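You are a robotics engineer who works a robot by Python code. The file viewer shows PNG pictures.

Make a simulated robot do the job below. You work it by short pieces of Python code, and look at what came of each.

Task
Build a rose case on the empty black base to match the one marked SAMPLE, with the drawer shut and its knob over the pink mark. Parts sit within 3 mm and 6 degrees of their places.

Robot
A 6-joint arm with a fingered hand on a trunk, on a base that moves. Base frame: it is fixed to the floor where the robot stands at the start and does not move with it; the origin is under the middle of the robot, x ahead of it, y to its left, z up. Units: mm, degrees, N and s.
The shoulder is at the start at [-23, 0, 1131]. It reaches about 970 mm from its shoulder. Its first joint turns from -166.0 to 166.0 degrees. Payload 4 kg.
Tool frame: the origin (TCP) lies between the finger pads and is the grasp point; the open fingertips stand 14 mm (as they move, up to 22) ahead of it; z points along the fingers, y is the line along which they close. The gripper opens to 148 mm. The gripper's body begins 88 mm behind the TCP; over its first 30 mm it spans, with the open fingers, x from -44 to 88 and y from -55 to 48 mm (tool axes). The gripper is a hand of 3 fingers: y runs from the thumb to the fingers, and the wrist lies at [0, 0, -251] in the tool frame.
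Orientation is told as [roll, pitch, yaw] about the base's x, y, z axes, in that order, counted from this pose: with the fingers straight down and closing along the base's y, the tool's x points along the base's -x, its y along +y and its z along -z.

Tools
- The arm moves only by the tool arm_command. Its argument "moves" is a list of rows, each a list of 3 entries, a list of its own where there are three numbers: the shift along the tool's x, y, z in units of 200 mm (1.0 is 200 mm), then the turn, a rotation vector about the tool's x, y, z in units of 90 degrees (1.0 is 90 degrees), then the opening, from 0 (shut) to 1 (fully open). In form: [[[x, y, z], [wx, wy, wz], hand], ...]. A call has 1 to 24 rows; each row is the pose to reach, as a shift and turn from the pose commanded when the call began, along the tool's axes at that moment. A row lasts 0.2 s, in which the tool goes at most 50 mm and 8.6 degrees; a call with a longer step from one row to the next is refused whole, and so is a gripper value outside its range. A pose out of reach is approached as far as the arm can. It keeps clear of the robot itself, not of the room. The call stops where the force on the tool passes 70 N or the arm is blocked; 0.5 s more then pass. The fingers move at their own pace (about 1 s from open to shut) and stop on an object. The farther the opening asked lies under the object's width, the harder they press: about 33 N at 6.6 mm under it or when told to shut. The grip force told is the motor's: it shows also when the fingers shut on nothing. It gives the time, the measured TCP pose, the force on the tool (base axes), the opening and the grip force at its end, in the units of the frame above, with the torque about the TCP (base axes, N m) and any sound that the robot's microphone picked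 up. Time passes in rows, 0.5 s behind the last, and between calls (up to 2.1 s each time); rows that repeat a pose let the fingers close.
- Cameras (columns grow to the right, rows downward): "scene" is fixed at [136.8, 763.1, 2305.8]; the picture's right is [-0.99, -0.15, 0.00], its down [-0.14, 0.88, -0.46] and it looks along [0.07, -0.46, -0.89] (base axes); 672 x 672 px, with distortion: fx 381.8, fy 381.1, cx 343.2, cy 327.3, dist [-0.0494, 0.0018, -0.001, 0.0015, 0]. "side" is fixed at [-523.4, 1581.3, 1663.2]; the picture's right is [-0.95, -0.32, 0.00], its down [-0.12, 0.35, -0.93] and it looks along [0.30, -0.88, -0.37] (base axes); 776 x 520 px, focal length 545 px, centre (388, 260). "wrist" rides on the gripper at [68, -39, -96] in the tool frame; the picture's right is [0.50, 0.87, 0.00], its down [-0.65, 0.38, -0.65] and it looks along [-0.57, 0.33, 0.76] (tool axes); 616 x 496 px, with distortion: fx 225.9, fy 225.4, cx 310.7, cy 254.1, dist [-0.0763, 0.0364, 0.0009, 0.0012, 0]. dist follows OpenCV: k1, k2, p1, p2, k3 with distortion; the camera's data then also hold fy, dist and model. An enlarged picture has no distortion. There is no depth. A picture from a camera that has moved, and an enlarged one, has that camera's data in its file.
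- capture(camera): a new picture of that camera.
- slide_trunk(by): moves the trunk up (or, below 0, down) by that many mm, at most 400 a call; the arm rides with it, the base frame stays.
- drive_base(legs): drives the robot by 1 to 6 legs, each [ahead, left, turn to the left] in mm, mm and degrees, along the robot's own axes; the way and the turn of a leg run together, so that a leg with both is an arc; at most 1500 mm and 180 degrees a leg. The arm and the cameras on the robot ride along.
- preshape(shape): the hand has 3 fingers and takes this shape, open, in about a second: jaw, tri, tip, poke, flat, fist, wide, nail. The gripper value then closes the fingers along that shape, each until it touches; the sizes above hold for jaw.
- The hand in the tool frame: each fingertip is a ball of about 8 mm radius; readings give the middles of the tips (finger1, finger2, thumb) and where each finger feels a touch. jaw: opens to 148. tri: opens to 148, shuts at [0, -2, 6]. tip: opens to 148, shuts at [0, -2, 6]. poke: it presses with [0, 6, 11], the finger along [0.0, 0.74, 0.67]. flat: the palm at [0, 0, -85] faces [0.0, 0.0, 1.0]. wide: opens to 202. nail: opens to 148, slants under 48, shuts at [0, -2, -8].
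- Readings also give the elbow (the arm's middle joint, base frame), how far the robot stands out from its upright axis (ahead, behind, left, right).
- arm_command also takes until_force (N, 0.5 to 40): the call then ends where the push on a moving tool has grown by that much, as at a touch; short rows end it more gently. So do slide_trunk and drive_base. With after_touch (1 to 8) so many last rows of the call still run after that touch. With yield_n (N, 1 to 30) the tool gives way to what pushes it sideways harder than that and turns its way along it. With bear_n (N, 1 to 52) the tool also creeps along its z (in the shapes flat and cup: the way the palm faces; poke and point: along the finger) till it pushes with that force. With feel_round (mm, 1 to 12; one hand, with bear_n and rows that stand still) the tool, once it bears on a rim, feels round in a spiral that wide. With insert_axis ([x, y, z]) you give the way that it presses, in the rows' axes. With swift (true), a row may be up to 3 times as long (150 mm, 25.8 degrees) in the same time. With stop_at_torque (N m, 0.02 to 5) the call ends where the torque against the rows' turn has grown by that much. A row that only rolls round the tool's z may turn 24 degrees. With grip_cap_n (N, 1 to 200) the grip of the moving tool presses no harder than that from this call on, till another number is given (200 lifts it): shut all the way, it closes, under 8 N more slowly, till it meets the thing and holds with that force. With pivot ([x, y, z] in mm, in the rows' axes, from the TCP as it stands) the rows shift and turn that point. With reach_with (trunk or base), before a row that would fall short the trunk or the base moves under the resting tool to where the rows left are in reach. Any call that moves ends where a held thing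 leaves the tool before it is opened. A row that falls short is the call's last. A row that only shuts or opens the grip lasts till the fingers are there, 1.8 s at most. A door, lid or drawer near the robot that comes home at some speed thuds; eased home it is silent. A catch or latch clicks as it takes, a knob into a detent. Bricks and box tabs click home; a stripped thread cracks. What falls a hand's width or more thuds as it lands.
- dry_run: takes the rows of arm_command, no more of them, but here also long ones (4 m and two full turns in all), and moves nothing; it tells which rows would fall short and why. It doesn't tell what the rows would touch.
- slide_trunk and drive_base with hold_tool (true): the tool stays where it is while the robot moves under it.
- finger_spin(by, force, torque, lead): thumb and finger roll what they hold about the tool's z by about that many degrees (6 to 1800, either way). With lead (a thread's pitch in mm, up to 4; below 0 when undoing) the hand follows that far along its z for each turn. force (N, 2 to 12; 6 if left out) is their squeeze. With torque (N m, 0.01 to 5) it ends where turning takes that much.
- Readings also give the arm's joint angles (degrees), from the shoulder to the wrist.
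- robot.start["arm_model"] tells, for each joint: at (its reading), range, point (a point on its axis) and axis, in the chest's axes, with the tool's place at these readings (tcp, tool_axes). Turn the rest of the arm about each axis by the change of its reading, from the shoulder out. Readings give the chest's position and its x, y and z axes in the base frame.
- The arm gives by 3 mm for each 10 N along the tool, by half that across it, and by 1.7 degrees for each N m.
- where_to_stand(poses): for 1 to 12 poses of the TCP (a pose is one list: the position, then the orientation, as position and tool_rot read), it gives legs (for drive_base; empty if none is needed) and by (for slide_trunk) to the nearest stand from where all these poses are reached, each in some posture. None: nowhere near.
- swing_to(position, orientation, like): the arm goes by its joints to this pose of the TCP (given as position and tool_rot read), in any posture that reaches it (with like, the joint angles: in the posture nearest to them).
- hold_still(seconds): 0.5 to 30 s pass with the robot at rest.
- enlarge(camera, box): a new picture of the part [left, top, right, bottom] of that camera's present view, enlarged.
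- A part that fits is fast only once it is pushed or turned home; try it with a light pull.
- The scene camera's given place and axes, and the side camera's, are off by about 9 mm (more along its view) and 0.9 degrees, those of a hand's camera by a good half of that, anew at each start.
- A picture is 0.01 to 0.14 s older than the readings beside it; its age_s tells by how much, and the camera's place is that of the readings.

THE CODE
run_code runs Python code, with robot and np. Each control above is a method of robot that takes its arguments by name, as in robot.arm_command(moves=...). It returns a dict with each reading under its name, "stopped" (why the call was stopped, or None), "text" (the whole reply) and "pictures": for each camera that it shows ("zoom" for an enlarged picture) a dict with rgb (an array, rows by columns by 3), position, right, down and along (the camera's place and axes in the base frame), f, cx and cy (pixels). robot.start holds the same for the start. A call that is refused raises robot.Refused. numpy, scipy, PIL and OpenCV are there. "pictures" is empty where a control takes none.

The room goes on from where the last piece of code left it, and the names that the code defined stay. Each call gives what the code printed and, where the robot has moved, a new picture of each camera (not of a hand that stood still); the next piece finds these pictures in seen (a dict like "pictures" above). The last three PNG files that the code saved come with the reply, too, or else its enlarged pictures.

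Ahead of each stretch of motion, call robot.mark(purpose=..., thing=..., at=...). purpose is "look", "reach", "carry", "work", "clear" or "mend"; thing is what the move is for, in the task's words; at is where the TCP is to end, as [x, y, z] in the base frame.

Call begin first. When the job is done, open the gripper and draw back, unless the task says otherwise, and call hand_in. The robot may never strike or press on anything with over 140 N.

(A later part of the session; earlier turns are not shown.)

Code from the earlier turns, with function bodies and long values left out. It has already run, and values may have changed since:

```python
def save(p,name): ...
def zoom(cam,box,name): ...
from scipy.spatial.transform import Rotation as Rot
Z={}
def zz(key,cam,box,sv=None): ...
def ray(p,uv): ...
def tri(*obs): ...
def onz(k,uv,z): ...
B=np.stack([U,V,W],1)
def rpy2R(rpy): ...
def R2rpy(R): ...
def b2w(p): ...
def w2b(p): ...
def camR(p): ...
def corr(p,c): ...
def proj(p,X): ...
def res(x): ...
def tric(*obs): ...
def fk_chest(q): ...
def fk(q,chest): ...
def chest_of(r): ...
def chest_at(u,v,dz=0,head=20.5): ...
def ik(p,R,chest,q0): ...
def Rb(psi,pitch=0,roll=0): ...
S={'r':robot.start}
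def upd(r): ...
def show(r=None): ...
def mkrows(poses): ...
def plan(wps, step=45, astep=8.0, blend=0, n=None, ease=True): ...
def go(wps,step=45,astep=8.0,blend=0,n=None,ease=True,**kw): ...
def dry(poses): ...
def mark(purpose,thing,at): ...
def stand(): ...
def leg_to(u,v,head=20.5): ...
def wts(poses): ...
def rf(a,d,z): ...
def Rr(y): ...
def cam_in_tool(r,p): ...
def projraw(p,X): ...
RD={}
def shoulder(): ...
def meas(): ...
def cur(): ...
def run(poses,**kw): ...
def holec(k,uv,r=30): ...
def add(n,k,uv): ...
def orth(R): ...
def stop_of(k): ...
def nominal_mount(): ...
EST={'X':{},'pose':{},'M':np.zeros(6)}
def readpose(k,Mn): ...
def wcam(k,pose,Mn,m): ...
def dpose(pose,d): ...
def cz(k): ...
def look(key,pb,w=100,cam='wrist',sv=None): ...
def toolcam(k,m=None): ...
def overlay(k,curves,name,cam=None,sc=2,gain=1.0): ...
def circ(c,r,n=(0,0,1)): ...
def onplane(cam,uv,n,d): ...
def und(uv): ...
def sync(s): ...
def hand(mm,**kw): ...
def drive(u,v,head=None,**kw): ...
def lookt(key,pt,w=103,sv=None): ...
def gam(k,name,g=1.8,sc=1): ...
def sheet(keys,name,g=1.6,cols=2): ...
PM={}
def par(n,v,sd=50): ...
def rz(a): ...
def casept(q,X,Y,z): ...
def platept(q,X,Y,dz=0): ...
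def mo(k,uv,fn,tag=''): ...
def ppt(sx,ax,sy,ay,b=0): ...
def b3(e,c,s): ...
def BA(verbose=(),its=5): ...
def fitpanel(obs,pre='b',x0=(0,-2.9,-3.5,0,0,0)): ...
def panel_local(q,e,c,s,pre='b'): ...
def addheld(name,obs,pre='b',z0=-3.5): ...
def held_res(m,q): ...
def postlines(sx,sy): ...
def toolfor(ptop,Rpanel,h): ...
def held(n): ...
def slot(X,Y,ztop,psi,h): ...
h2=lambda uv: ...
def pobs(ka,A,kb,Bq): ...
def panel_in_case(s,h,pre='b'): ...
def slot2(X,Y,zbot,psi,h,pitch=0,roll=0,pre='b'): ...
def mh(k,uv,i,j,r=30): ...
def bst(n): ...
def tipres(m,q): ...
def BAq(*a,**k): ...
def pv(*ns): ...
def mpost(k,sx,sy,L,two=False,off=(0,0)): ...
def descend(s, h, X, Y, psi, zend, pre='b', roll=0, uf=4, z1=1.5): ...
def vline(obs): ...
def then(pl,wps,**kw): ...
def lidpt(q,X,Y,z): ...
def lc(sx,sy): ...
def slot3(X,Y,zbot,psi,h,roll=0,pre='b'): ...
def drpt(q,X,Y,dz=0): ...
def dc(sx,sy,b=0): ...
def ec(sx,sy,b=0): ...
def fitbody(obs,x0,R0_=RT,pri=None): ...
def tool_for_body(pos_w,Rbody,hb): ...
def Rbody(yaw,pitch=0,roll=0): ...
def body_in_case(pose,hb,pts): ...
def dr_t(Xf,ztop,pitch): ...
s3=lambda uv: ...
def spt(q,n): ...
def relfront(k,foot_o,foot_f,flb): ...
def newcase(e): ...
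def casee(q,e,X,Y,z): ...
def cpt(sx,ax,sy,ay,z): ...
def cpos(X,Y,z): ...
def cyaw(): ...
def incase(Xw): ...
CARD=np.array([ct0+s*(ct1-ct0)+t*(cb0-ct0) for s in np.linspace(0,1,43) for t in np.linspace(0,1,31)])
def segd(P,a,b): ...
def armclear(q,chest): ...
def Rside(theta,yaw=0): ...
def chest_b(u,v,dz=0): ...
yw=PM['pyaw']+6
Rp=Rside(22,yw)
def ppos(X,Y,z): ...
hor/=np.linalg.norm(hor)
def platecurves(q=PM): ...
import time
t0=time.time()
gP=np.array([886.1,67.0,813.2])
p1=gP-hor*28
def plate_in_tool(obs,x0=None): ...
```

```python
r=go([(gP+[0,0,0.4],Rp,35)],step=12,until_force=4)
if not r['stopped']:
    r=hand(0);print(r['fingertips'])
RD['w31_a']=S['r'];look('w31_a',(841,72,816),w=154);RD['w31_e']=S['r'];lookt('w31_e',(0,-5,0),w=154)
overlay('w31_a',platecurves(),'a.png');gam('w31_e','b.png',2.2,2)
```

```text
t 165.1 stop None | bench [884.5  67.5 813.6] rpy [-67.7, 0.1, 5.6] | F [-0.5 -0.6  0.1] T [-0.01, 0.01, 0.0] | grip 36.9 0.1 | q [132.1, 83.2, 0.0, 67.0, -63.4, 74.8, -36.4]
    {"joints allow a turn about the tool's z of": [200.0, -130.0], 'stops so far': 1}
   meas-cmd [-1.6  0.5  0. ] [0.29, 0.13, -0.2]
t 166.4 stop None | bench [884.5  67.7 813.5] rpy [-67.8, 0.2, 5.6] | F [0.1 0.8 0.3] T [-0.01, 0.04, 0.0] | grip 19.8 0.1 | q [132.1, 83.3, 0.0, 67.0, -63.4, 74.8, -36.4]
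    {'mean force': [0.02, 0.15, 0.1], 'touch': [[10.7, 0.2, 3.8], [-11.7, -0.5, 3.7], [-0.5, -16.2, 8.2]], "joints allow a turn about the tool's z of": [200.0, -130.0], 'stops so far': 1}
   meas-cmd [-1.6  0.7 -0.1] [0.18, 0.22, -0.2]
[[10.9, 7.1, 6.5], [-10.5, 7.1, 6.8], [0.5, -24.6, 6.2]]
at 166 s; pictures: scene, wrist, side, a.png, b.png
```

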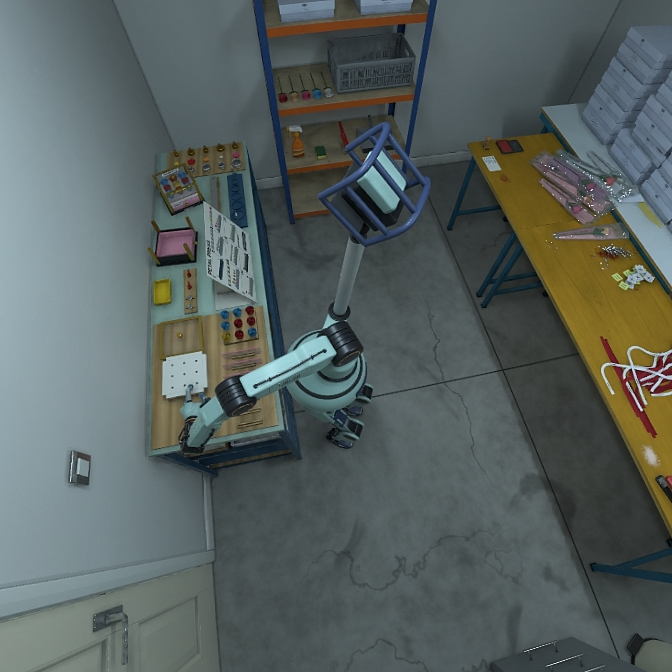

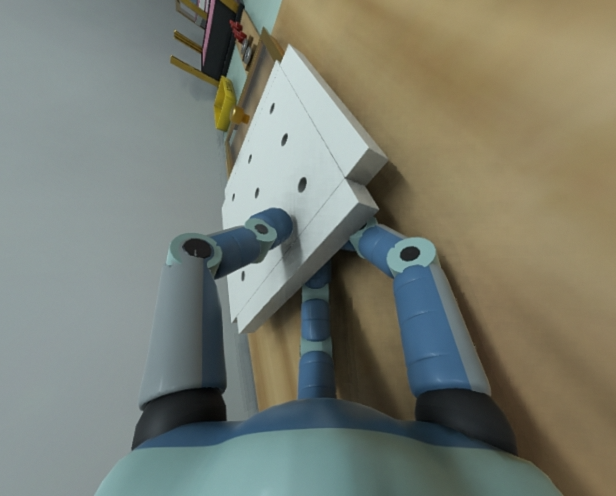

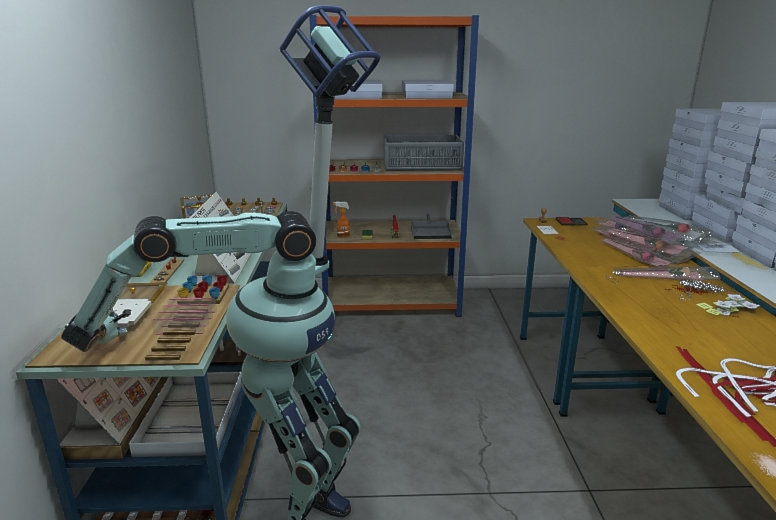

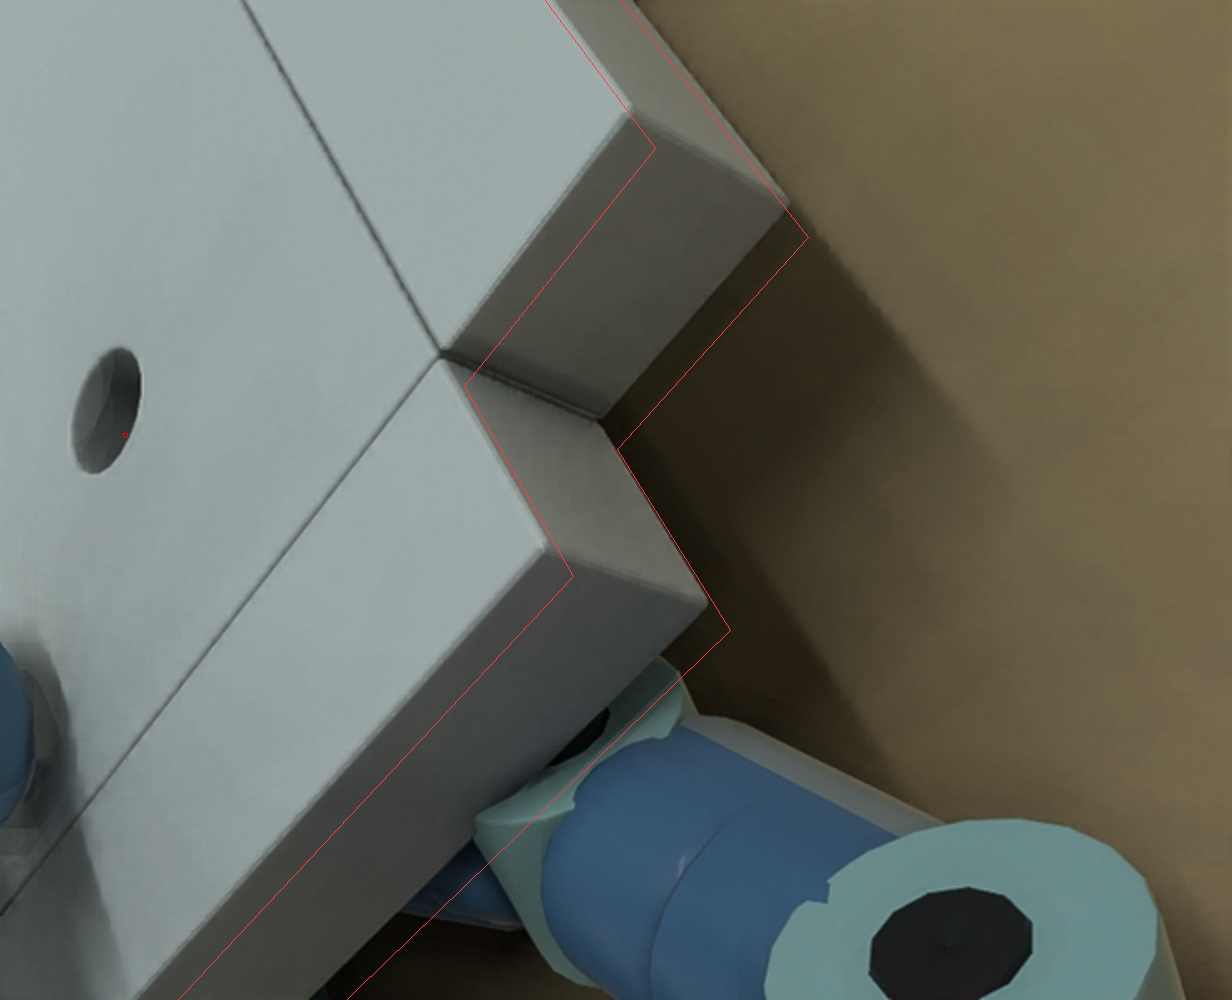

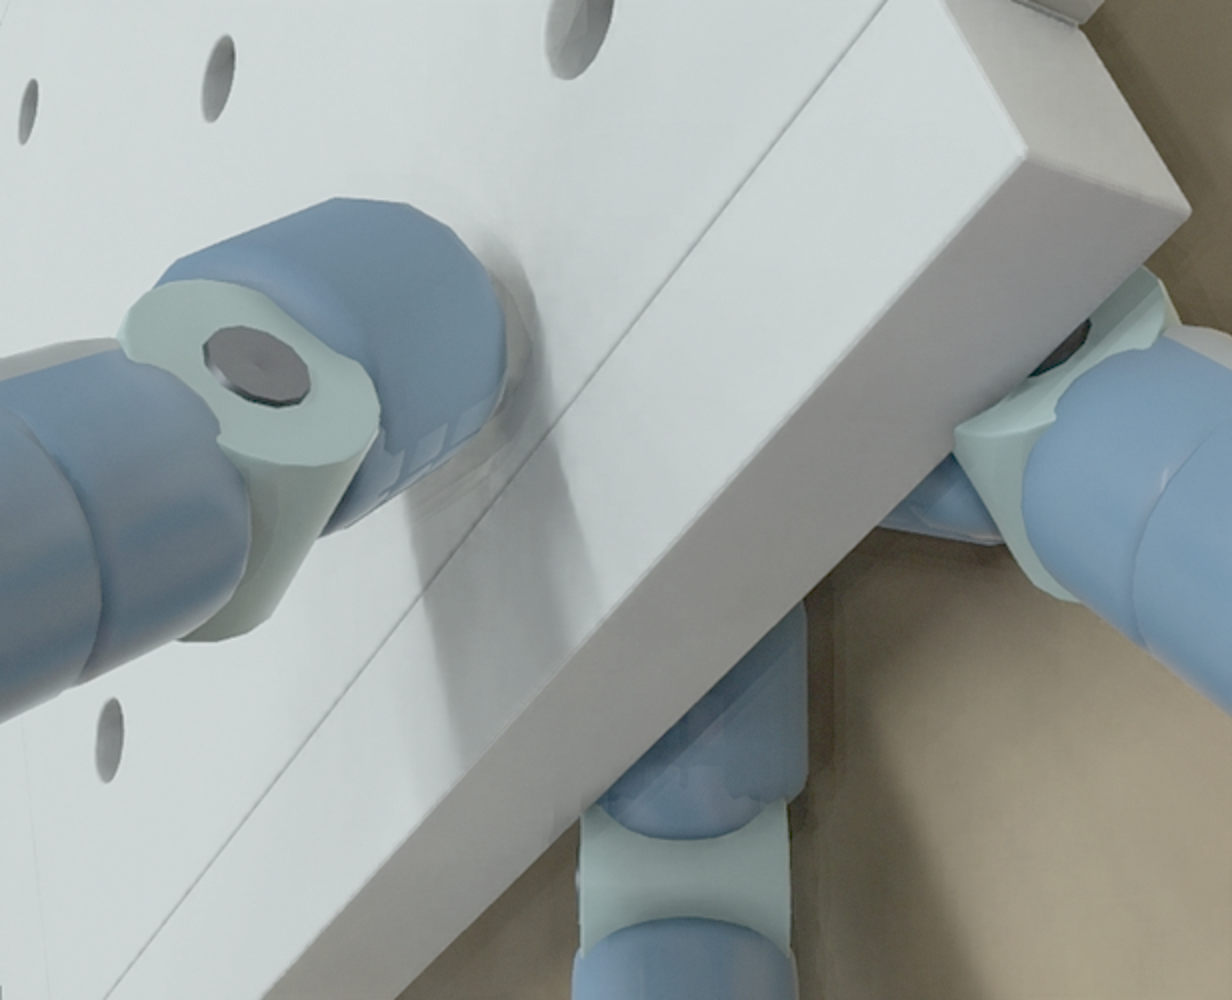

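```python
r=upd(robot.hold_still(seconds=0.5));show();print(r['fingertips'])
RD['w32_a']=S['r'];look('w32_a',(841,72,816),w=154);RD['w32_e']=S['r'];lookt('w32_e',(0,-5,0),w=154)
overlay('w32_a',platecurves(),'a.png');gam('w32_e','b.png',2.2,2)
```

```text
t 166.9 stop None | bench [884.6  67.6 813.7] rpy [-67.8, 0.1, 5.6] | F [ 0.2 -1.2  1. ] T [-0.09, 0.0, 0.01] | grip 15.4 33.0 | q [132.1, 83.3, 0.0, 67.0, -63.4, 74.8, -36.4]
    {'mean force': [-0.34, -0.55, 0.09], 'touch': [[22.9, 5.0, -13.0], None, [0.4, -17.9, 6.5]], 'stops so far': 1}
[[5.7, 3.8, 6.2], [-5.5, 4.2, 4.4], [0.6, -22.9, 6.4]]
at 167 s; pictures: scene, wrist, side, a.png, b.png
```

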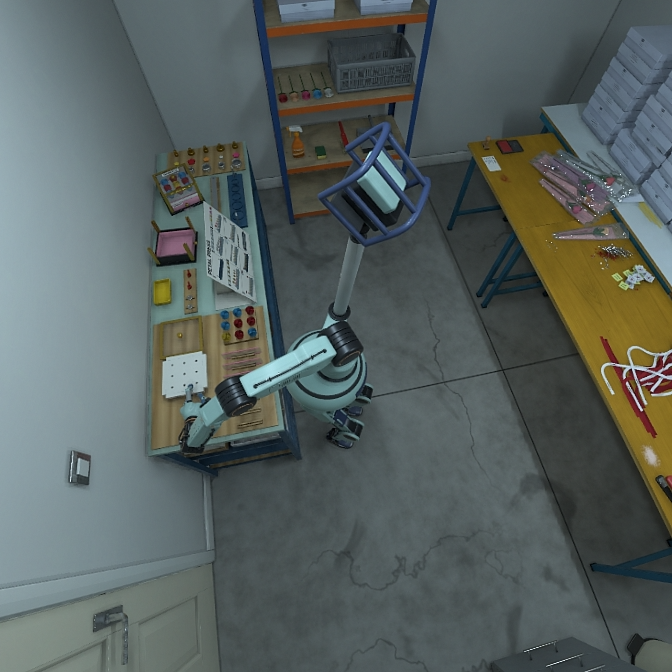

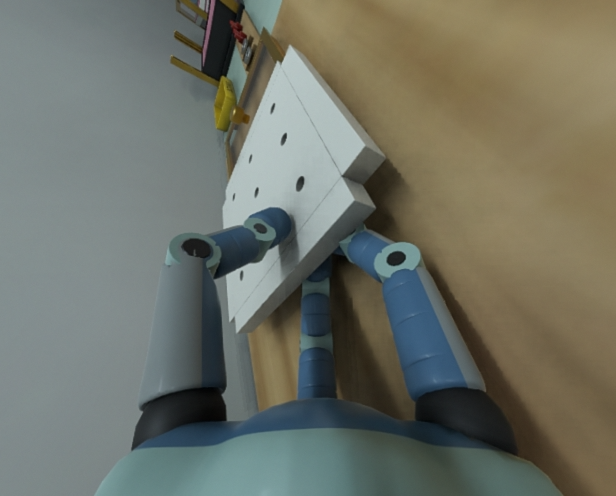

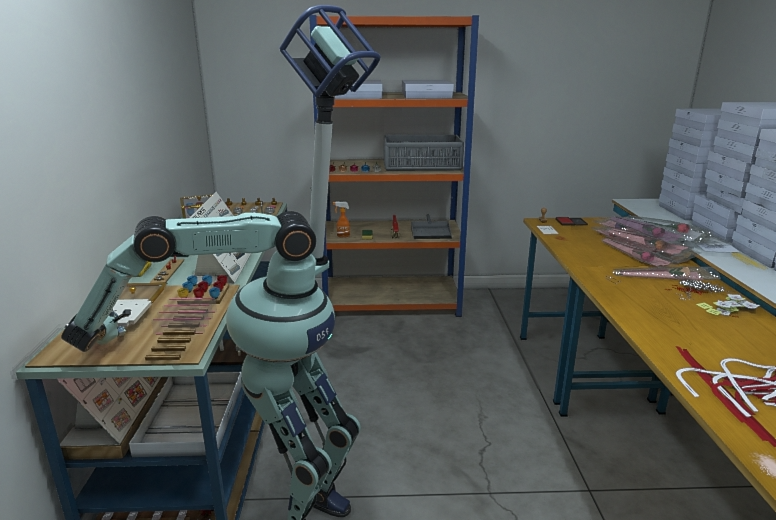

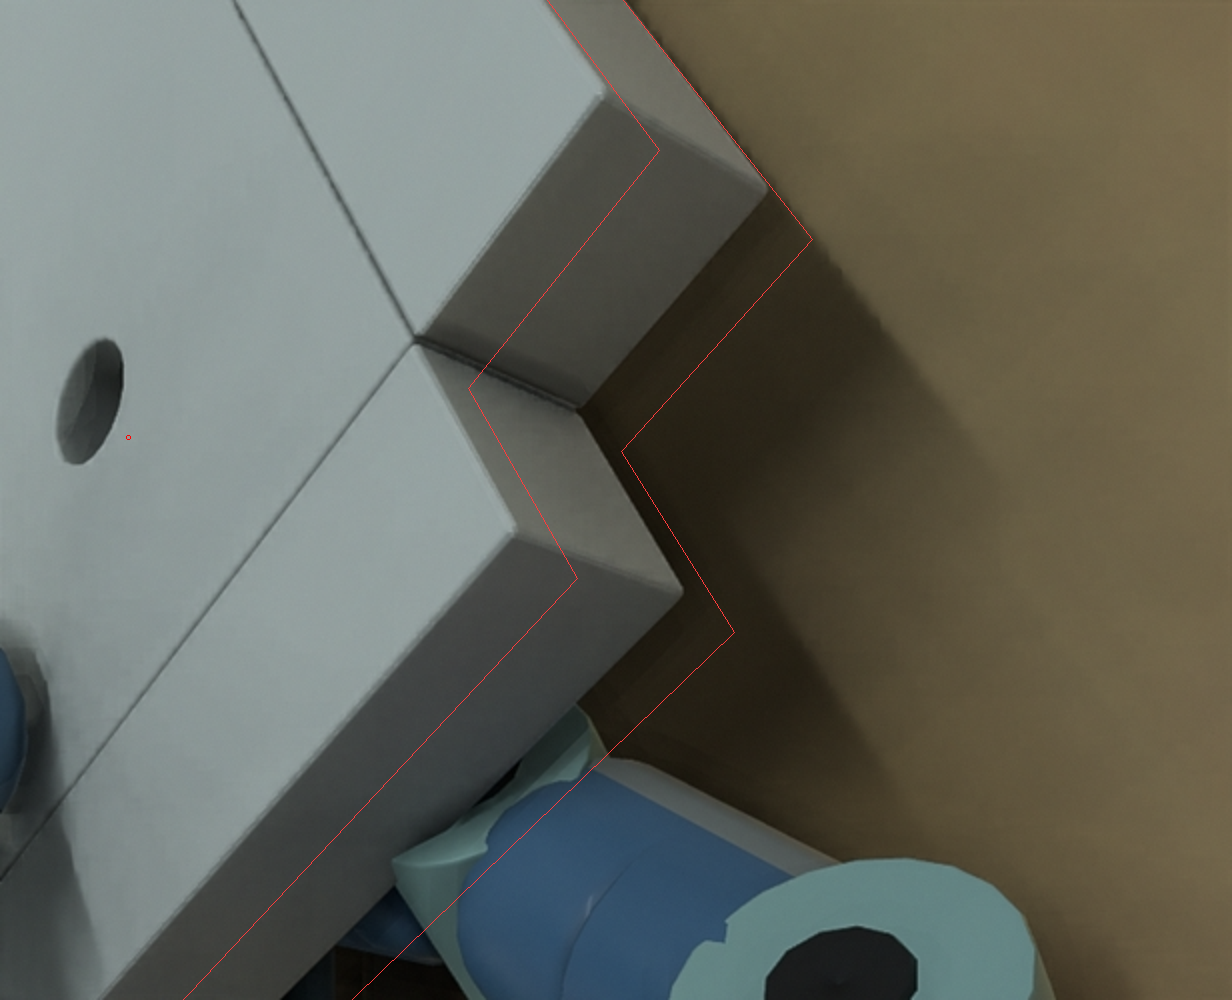

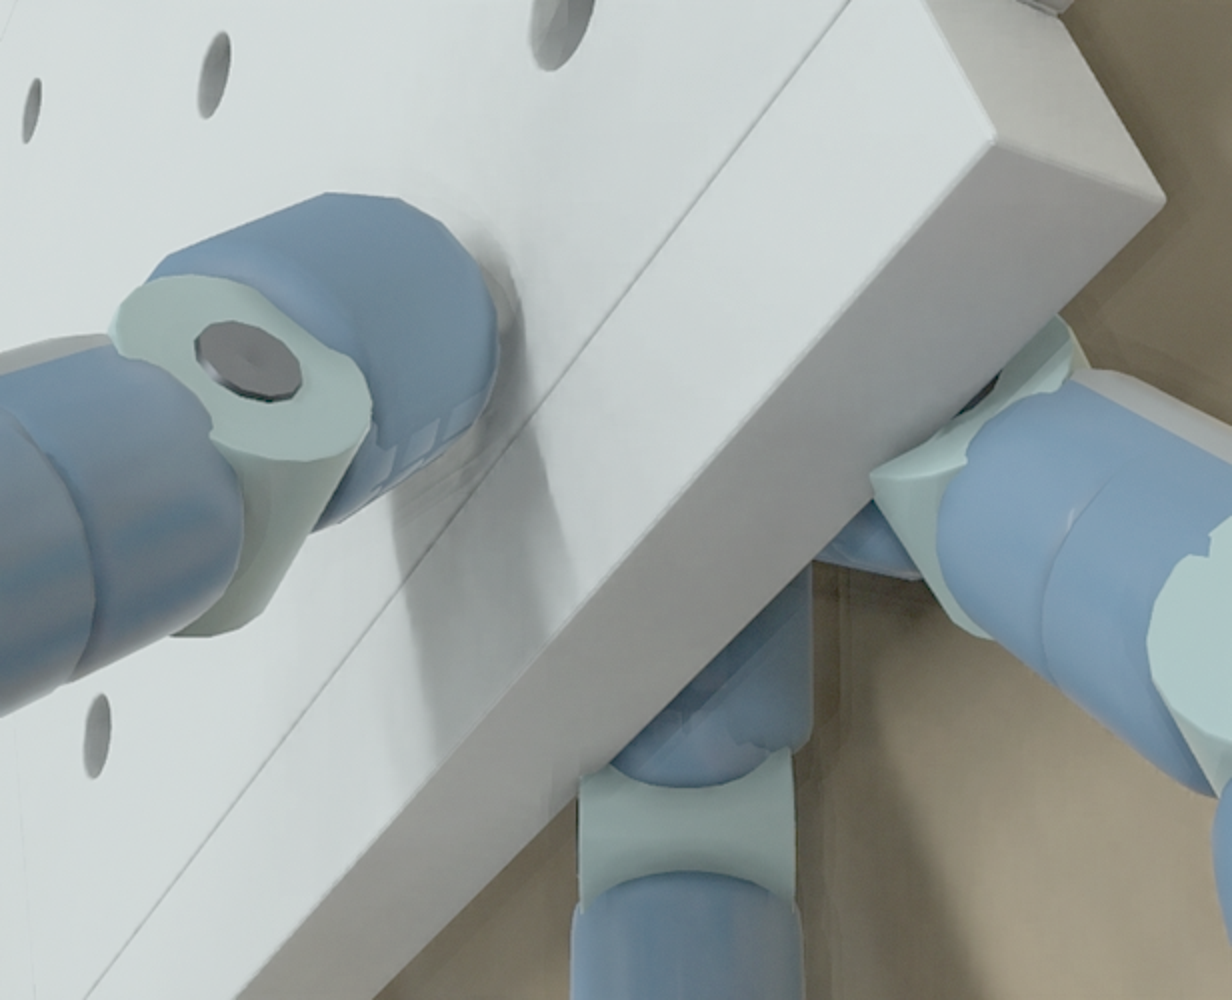

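```python
S['cmd']=None
p0=w2b(meas()[0])
mark('carry','white plate',cpos_b:=w2b(cpos(-30,79,850)))
r=go([(p0+[0,0,12],Rside(18,yw),0),(p0+[0,0,45],Rside(11,yw),0)],step=10,astep=2.5,blend=3)
print(r['fingertips'])
c=robot.capture(camera='wrist')['pictures']['wrist'];Z['w33_f']=c;RD['w33_f']=S['r']
look('d_pl2',(900,30,850),w=130,cam='side');gam('d_pl2','a.png',1.3,2)
```

```text
t 168.7 stop None | bench [884.1  68.7 858. ] rpy [-78.8, -0.1, 5.8] | F [ 0.5  0.4 -1.4] T [0.13, 0.05, 0.03] | grip 16.4 32.9 | q [130.7, 83.3, 0.0, 66.7, -68.8, 84.5, -34.9]
    {'touch': [None, None, [-0.1, -16.8, 4.5]], "joints allow a turn about the tool's z of": [200.0, -130.0], 'stops so far': 1}
   meas-cmd [-0.5  1.2 -0.7] [0.21, -0.08, 0.0]
[[4.8, 1.5, 4.3], [-4.2, 2.4, 3.4], [0.3, -21.6, 4.0]]
at 169 s; pictures: scene, wrist, side, a.png
```

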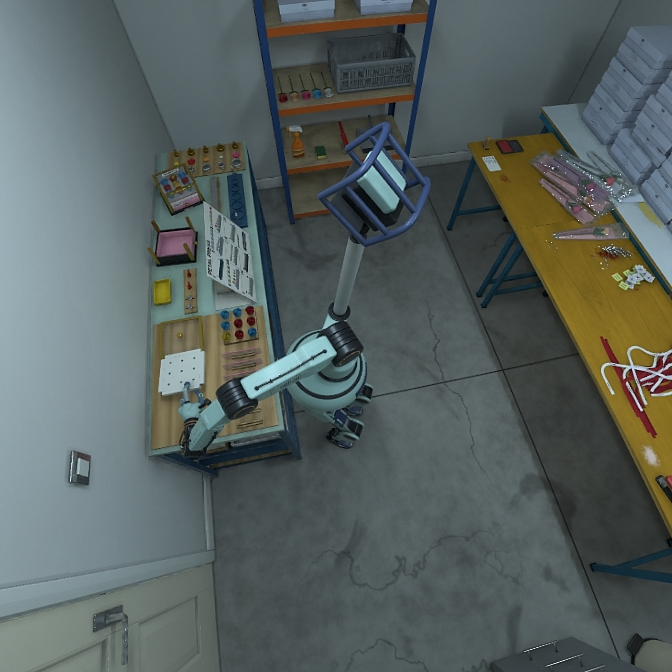

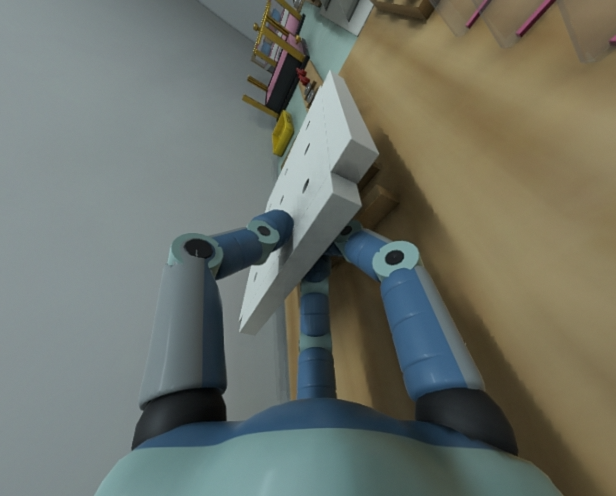

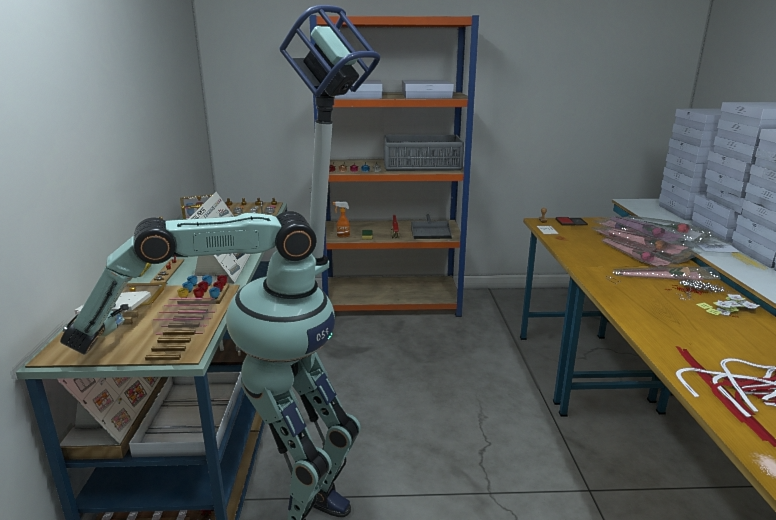

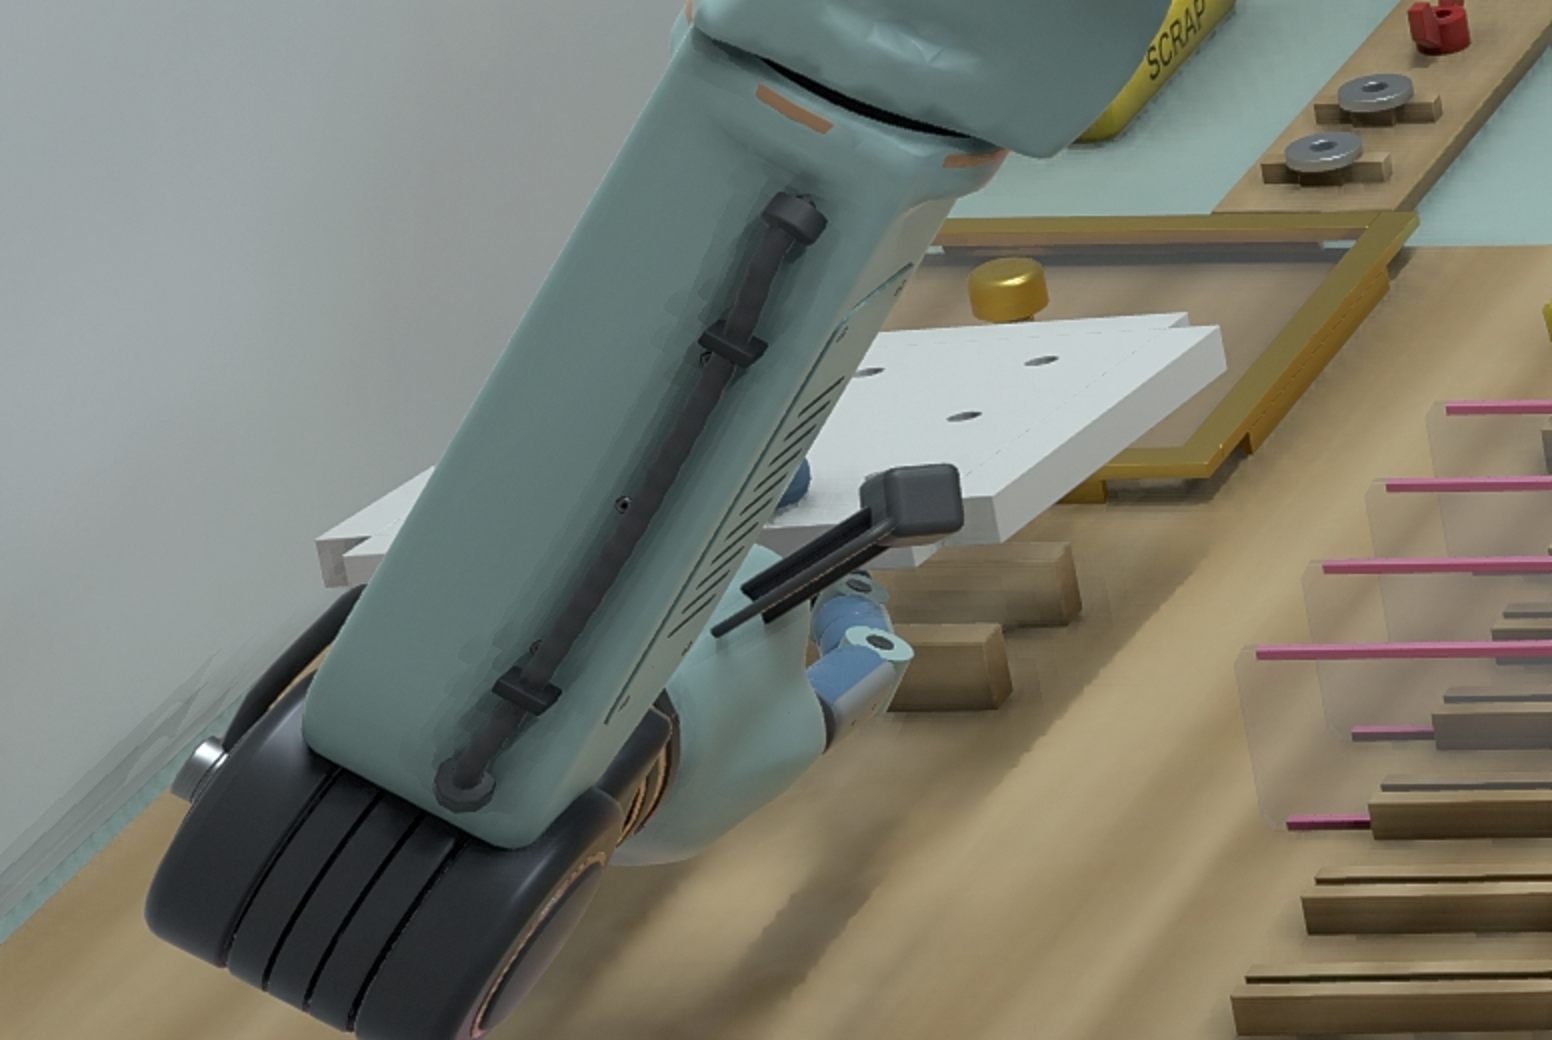

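```python
def plate_shots(n,boxes):
    ks=[]
    for s,b in zip('abcd',boxes):
        k='w%d_%s'%(n,s);RD[k]=S['r'];zz(k,'wrist',b);ks.append(k)
    return ks
ks=plate_shots(33,[[290,135,393,218],[280,55,383,138],[200,265,303,348]])
for k,n in zip(ks,'abc'): gam(k,n+'.png',1.3,2)
```

```text
at 169 s; pictures: a.png, b.png, c.png
```

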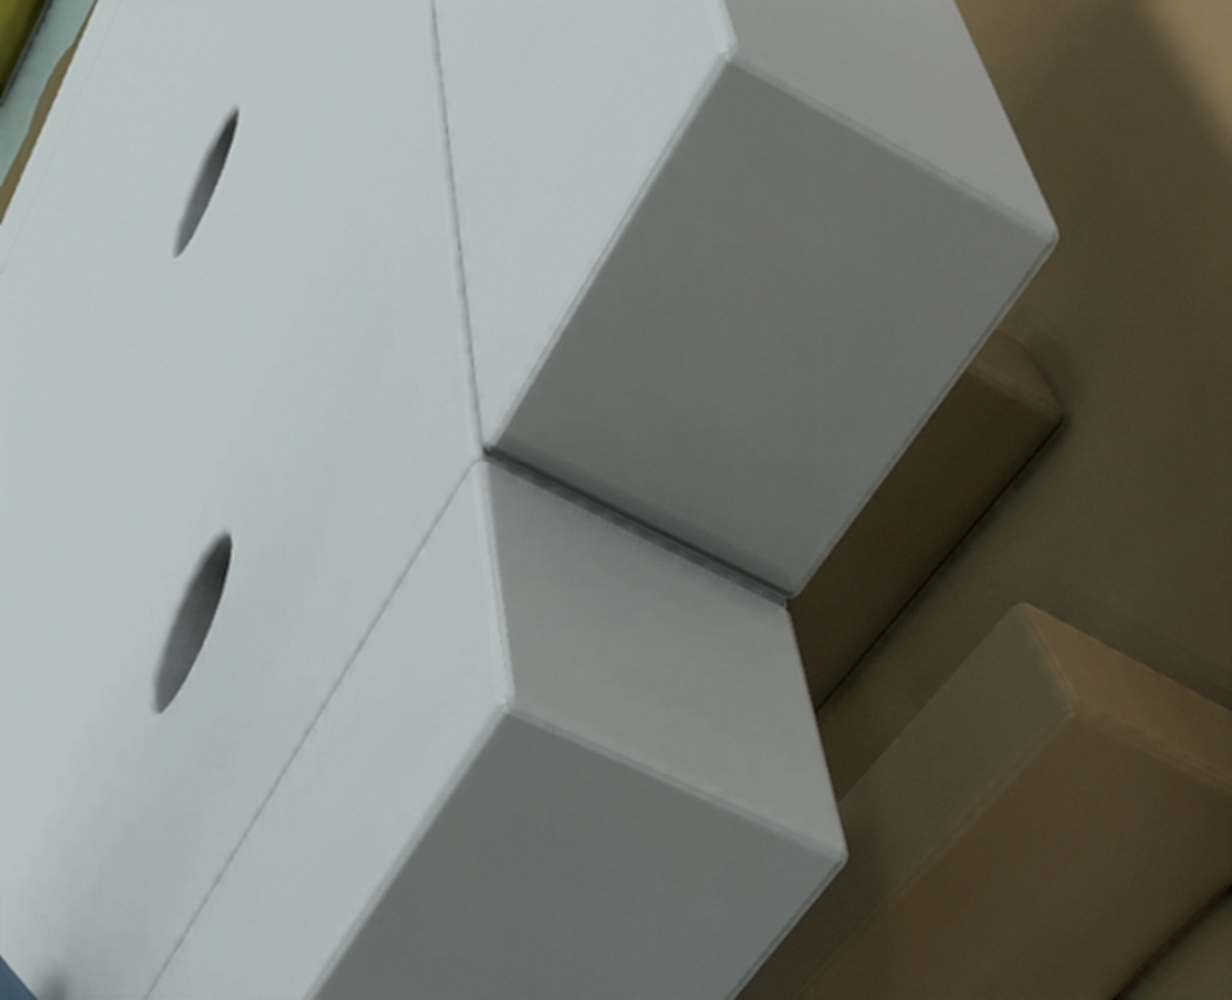

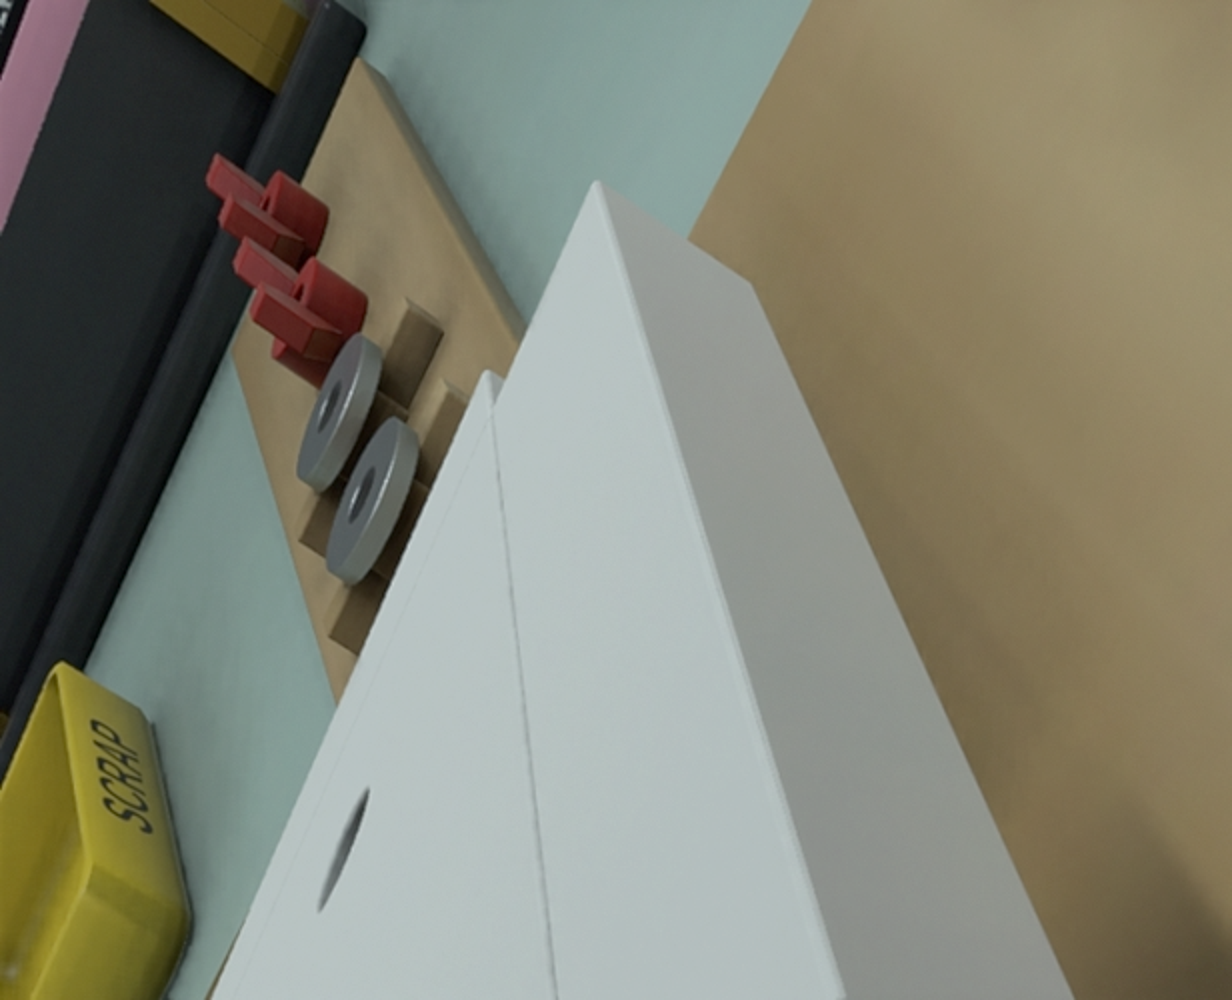

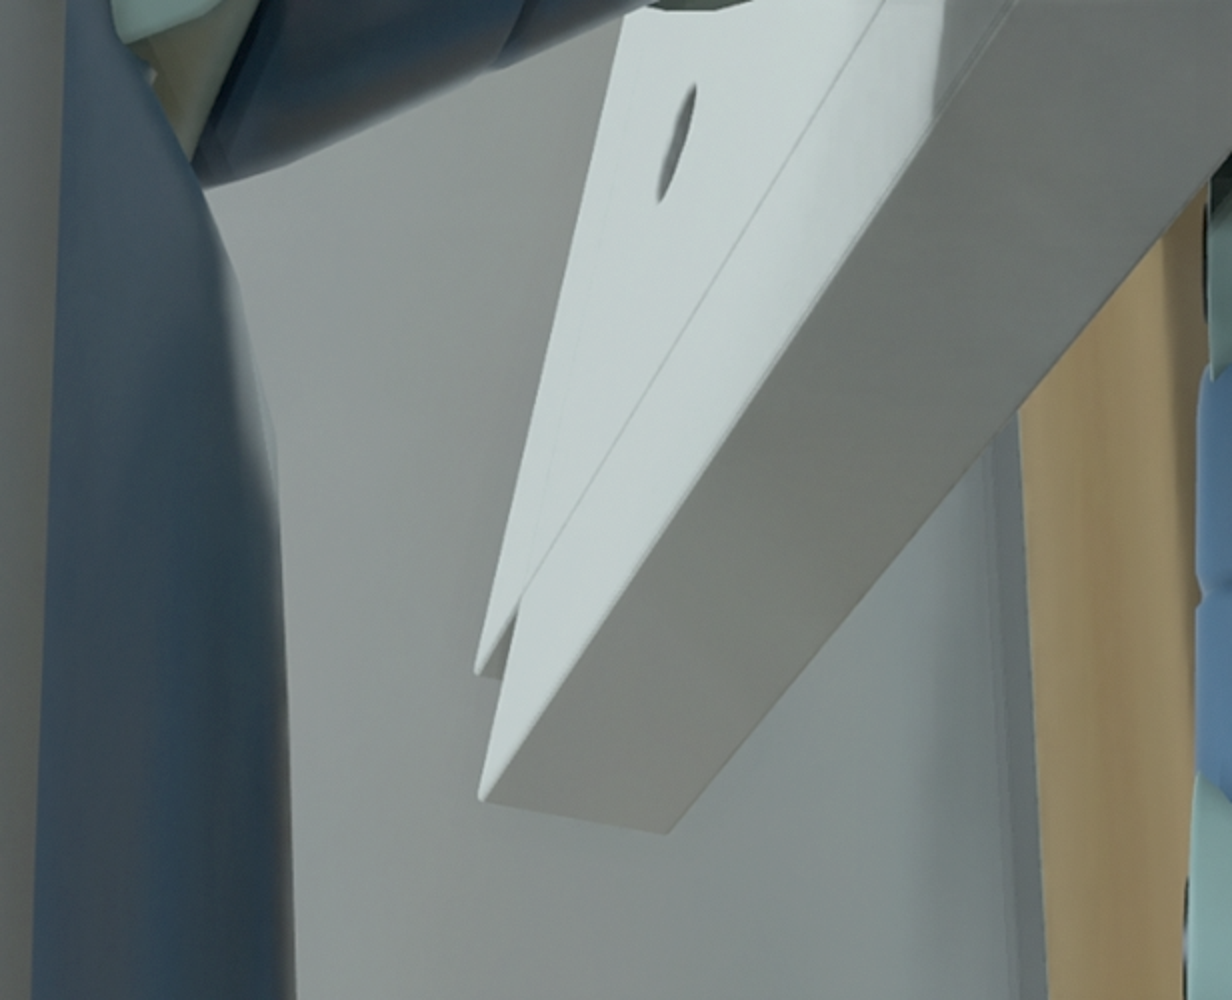

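```python
c_,o_,t_=PM['phc'],PM['pho'],PM['pt']
PP={'a1':(-o_,c_,0),'a1b':(-o_,c_,-t_),'a2':(-c_,c_,0),'a2b':(-c_,c_,-t_),'a3':(-c_,o_,0),'a3b':(-c_,o_,-t_),'hfl':(-50,50,0),'hfm':(-50,0,0),'hfr':(-50,-50,0),'hbl':(50,50,0),
    'b1':(-o_,-c_,0),'b1b':(-o_,-c_,-t_),'b2':(-c_,-o_,0),'b3':(-c_,-c_,0),'c1':(c_,o_,0),'c1b':(c_,o_,-t_),'c2':(o_,c_,0),'c3':(c_,c_,0)}
def platefit(n,d,two=True):
    obs=[('w%d_%s'%(n,{'a':'a','b':'b','c':'c'}[{'hfl':'a','hfm':'a','hfr':'b','hbl':'c'}.get(nm,nm[0])]),h2(uv) if two else np.array(uv,float),PP[nm]) for nm,uv in d.items()]
    R0_=Rside(0,0).T@B
    hb=fitbody(obs,[-30,-15,75,0,0,0],R0_);return hb
np.set_printoptions(precision=1,suppress=True,linewidth=200)
hbP=platefit(33,{'a1':(727,52),'a1b':(1060,236),'a2':(483,451),'a2b':(790,600),'a3':(507,704),'a3b':(850,858),'hfl':(193,622),'hfm':(206,182),'b1':(597,178),'b1b':(752,285),'b2':(487,368),'hfr':(344,850),'c1':(480,801),'c1b':(668,834),'c2':(474,674),'hbl':(677,143)})
def plate_world(pose,hb):
    p,R=pose;Rw=R@hb[1];print('plate centre',w2b(p+R@hb[0]),'roll(x),pitch(y),yaw',Rot.from_matrix(B.T@Rw).as_euler('xyz',degrees=True))
    for X in [(-c_,o_,-t_),(c_,o_,-t_),(-c_,-o_,-t_),(c_,-o_,-t_)]: print('   ',np.round(X).tolist(),w2b(p+R@(hb[0]+hb[1]@np.array(X))))
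plate_world(meas(),hbP)
for t in S['r']['fingertips']: print('tip in plate',hbP[1].T@(np.array(t)-hbP[0]))
```

```text
body in tool [-20.6, -20.12, 77.93, 3.51, 7.14, -2.66] sd [0.04, 0.05, 0.08, 0.03, 0.02, 0.03] res [ 2.1 -2.  -0.7  0.4 -0.3  2.  -1.7  2.7  1.2 -2.1 -1.1 -1.3 -0.3  1.7  0.4  0.6 -0.2 -0.3 -0.1 -0.9  0.1 -0.8 -0.   0.9 -0.  -0.4 -1.1  0.1  0.9  0.3  0.7 -0.3]
plate centre [912.7  -9.1 862.6] roll(x),pitch(y),yaw [ 7.5  3.7 -0.8]
    [-75.0, 91.0, -13.0] [838.9  83.8 866. ]
    [75.0, 91.0, -13.0] [988.9  81.7 856.3]
    [-75.0, -91.0, -13.0] [834.8 -96.4 842.4]
    [75.0, -91.0, -13.0] [984.8 -98.5 832.7]
tip in plate [-33.5  71.2 -18.6]
tip in plate [-24.7  73.2 -18.9]
tip in plate [-30.1  70.6   4.7]
at 169 s; pictures: none, as the robot has not moved
```

```python
print(CARD)
def plate_tool(hb,alpha,zfar,Yfar=-89.5,X=0,dyaw=0,pitch=0):
    # plate tilted alpha (far/right tab down); bottom far edge middle at case (X,Yfar,zfar)
    Rw=Rbody(cyaw()+dyaw,pitch,alpha);pos=cpos(X,Yfar,zfar)-Rw@np.array([0,-o_,-t_])
    return tool_for_body(pos,Rw,hb)
q=np.array(S['r']['joint angles'],float)
for vs in(-360,-380,-420,-460):
  ch=chest_b(273,vs)
  for al,zf in((10,935),(15,912),(15,836.5),(12,836.5)):
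    p,R=plate_tool(hbP,al,zf);qq=ik(b2w(p),R,ch,q)
    qq=qq[0] if isinstance(qq,tuple) else qq
    print(vs,al,zf,p,np.round(R2rpy(B.T@R),1),np.round(qq),armclear(qq,ch))
```

```text
[[ 738.9 -317.2 1044. ]
 [ 733.9 -317.2 1035.3]
 [ 728.9 -317.2 1026.5]
 ...
 [ 597.  -736.7  799.5]
 [ 592.  -736.7  790.7]
 [ 587.  -736.7  782. ]]
-360 10 935 [ 927.1 -641.5  960.9] [-76.7  -4.1   2.4] [152.  73.   0.  71. -82.  74. -40.] {'fore': 66, 'elb': 90, 'up': 165, 'hand': 121, 'wr': [913.0, -398.0, 1018.0]}
-360 15 912 [ 926.9 -644.4  952.2] [-71.7  -4.6   2.1] [153.  71.   0.  72. -79.  70. -41.] {'fore': 72, 'elb': 100, 'up': 175, 'hand': 119, 'wr': [912.0, -407.0, 1031.0]}
-360 15 836.5 [ 926.9 -644.4  876.7] [-71.7  -4.6   2.1] [152.  80.   0.  66. -80.  70. -37.] {'fore': 32, 'elb': 37, 'up': 115, 'hand': 140, 'wr': [912.0, -407.0, 955.0]}
-360 12 836.5 [ 927.  -642.5  868.2] [-74.7  -4.3   2.3] [152.  83.   0.  64. -82.  72. -36.] {'fore': 21, 'elb': 19, 'up': 98, 'hand': 151, 'wr': [912.0, -401.0, 934.0]}
-380 10 935 [ 927.1 -641.5  960.9] [-76.7  -4.1   2.4] [150.  72.   0.  71. -81.  75. -40.] {'fore': 66, 'elb': 90, 'up': 166, 'hand': 121, 'wr': [913.0, -398.0, 1018.0]}
-380 15 912 [ 926.9 -644.4  952.2] [-71.7  -4.6   2.1] [151.  71.   0.  72. -78.  71. -41.] {'fore': 72, 'elb': 100, 'up': 175, 'hand': 119, 'wr': [912.0, -407.0, 1031.0]}
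-380 15 836.5 [ 926.9 -644.4  876.7] [-71.7  -4.6   2.1] [150.  80.   0.  67. -79.  71. -37.] {'fore': 32, 'elb': 37, 'up': 116, 'hand': 140, 'wr': [912.0, -407.0, 955.0]}
-380 12 836.5 [ 927.  -642.5  868.2] [-74.7  -4.3   2.3] [150.  83.   0.  64. -80.  73. -36.] {'fore': 22, 'elb': 20, 'up': 98, 'hand': 151, 'wr': [912.0, -401.0, 934.0]}
-420 10 935 [ 927.1 -641.5  960.9] [-76.7  -4.1   2.4] [146.  72.   0.  71. -78.  78. -40.] {'fore': 65, 'elb': 89, 'up': 166, 'hand': 121, 'wr': [913.0, -398.0, 1018.0]}
-420 15 912 [ 926.9 -644.4  952.2] [-71.7  -4.6   2.1] [147.  71.   0.  72. -75.  74. -41.] {'fore': 72, 'elb': 100, 'up': 175, 'hand': 119, 'wr': [912.0, -407.0, 1031.0]}
-420 15 836.5 [ 926.9 -644.4  876.7] [-71.7  -4.6   2.1] [146.  80.   0.  67. -76.  73. -37.] {'fore': 32, 'elb': 37, 'up': 116, 'hand': 140, 'wr': [912.0, -407.0, 955.0]}
-420 12 836.5 [ 927.  -642.5  868.2] [-74.7  -4.3   2.3] [146.  83.   0.  64. -77.  75. -36.] {'fore': 21, 'elb': 19, 'up': 98, 'hand': 151, 'wr': [912.0, -401.0, 934.0]}
-460 10 935 [ 927.1 -641.5  960.9] [-76.7  -4.1   2.4] [142.  72.   0.  70. -75.  80. -40.] {'fore': 64, 'elb': 87, 'up': 164, 'hand': 121, 'wr': [913.0, -398.0, 1018.0]}
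-460 15 912 [ 926.9 -644.4  952.2] [-71.7  -4.6   2.1] [143.  71.   0.  71. -72.  76. -41.] {'fore': 71, 'elb': 98, 'up': 174, 'hand': 119, 'wr': [912.0, -407.0, 1031.0]}
-460 15 836.5 [ 926.9 -644.4  876.7] [-71.7  -4.6   2.1] [143.  80.   0.  66. -72.  75. -37.] {'fore': 30, 'elb': 35, 'up': 115, 'hand': 140, 'wr': [912.0, -407.0, 955.0]}
-460 12 836.5 [ 927.  -642.5  868.2] [-74.7  -4.3   2.3] [142.  83.   0.  63. -74.  78. -36.] {'fore': 18, 'elb': 17, 'up': 97, 'hand': 151, 'wr': [912.0, -401.0, 934.0]}
at 169 s; pictures: none, as the robot has not moved
```

```python
p,R=plate_tool(hbP,10,940)
pA=np.array([p[0],-90,p[2]])
pl=plan([((900,20,935),None,0),(pA,R,0)],step=32,astep=3,blend=30)
# spread the turn over the whole way
R0c=cur()[1];rv=Rot.from_matrix(R0c.T@R).as_rotvec()
pl=[(a,R0c@Rot.from_rotvec(rv*(i+1)/len(pl)).as_matrix(),g) for i,(a,_,g) in enumerate(pl)]
dry(pl);r=run(pl);print(r['fingertips'])
if not r['stopped'] and r['grip_width']>12:
    r=drive(273,-400);print(r['fingertips'])
```

```text
every row is in reach
fingertips at the last pose, as now bent (base frame): [[898.0, 235.0, 964.0], [906.0, 239.0, 963.0], [903.0, 231.0, 986.0]]
t 170.8 stop None | bench [926.4 -90.1 965.9] rpy [-76.7, -4.3, 2.6] | F [-0.4  0.5 -0.8] T [0.14, 0.03, 0.02] | grip 16.4 32.8 | q [147.6, 72.7, 0.0, 69.5, -78.4, 77.5, -40.9]
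    {'touch': [None, None, [0.5, -16.3, 5.3]], "joints allow a turn about the tool's z of": [210.0, -130.0], 'stops so far': 1}
   meas-cmd [-0.7 -0.1 -0. ] [0.02, -0.25, 0.17]
[[4.8, 1.5, 4.3], [-4.2, 2.4, 3.4], [0.3, -21.6, 4.0]]
t 175.6 stop None | bench [ 922.  -639.6  966.3] rpy [-76.8, -4.4, 1.3] | F [ 0.2  0.  -2.7] T [0.14, 0.06, -0.01] | grip 16.4 33.4 | q [147.5, 72.7, 0.0, 69.5, -78.4, 77.5, -40.8]
    {'touch': [None, None, [-0.3, -17.1, 5.5]], 'stops so far': 1}
   stand (array([ 269.1, -396.1]), 169.9) shoulder [ 287.4 -407.5 1131.4]
[[4.8, 1.5, 4.3], [-4.2, 2.4, 3.4], [0.3, -21.6, 4.0]]
at 176 s; pictures: scene, wrist, side
```

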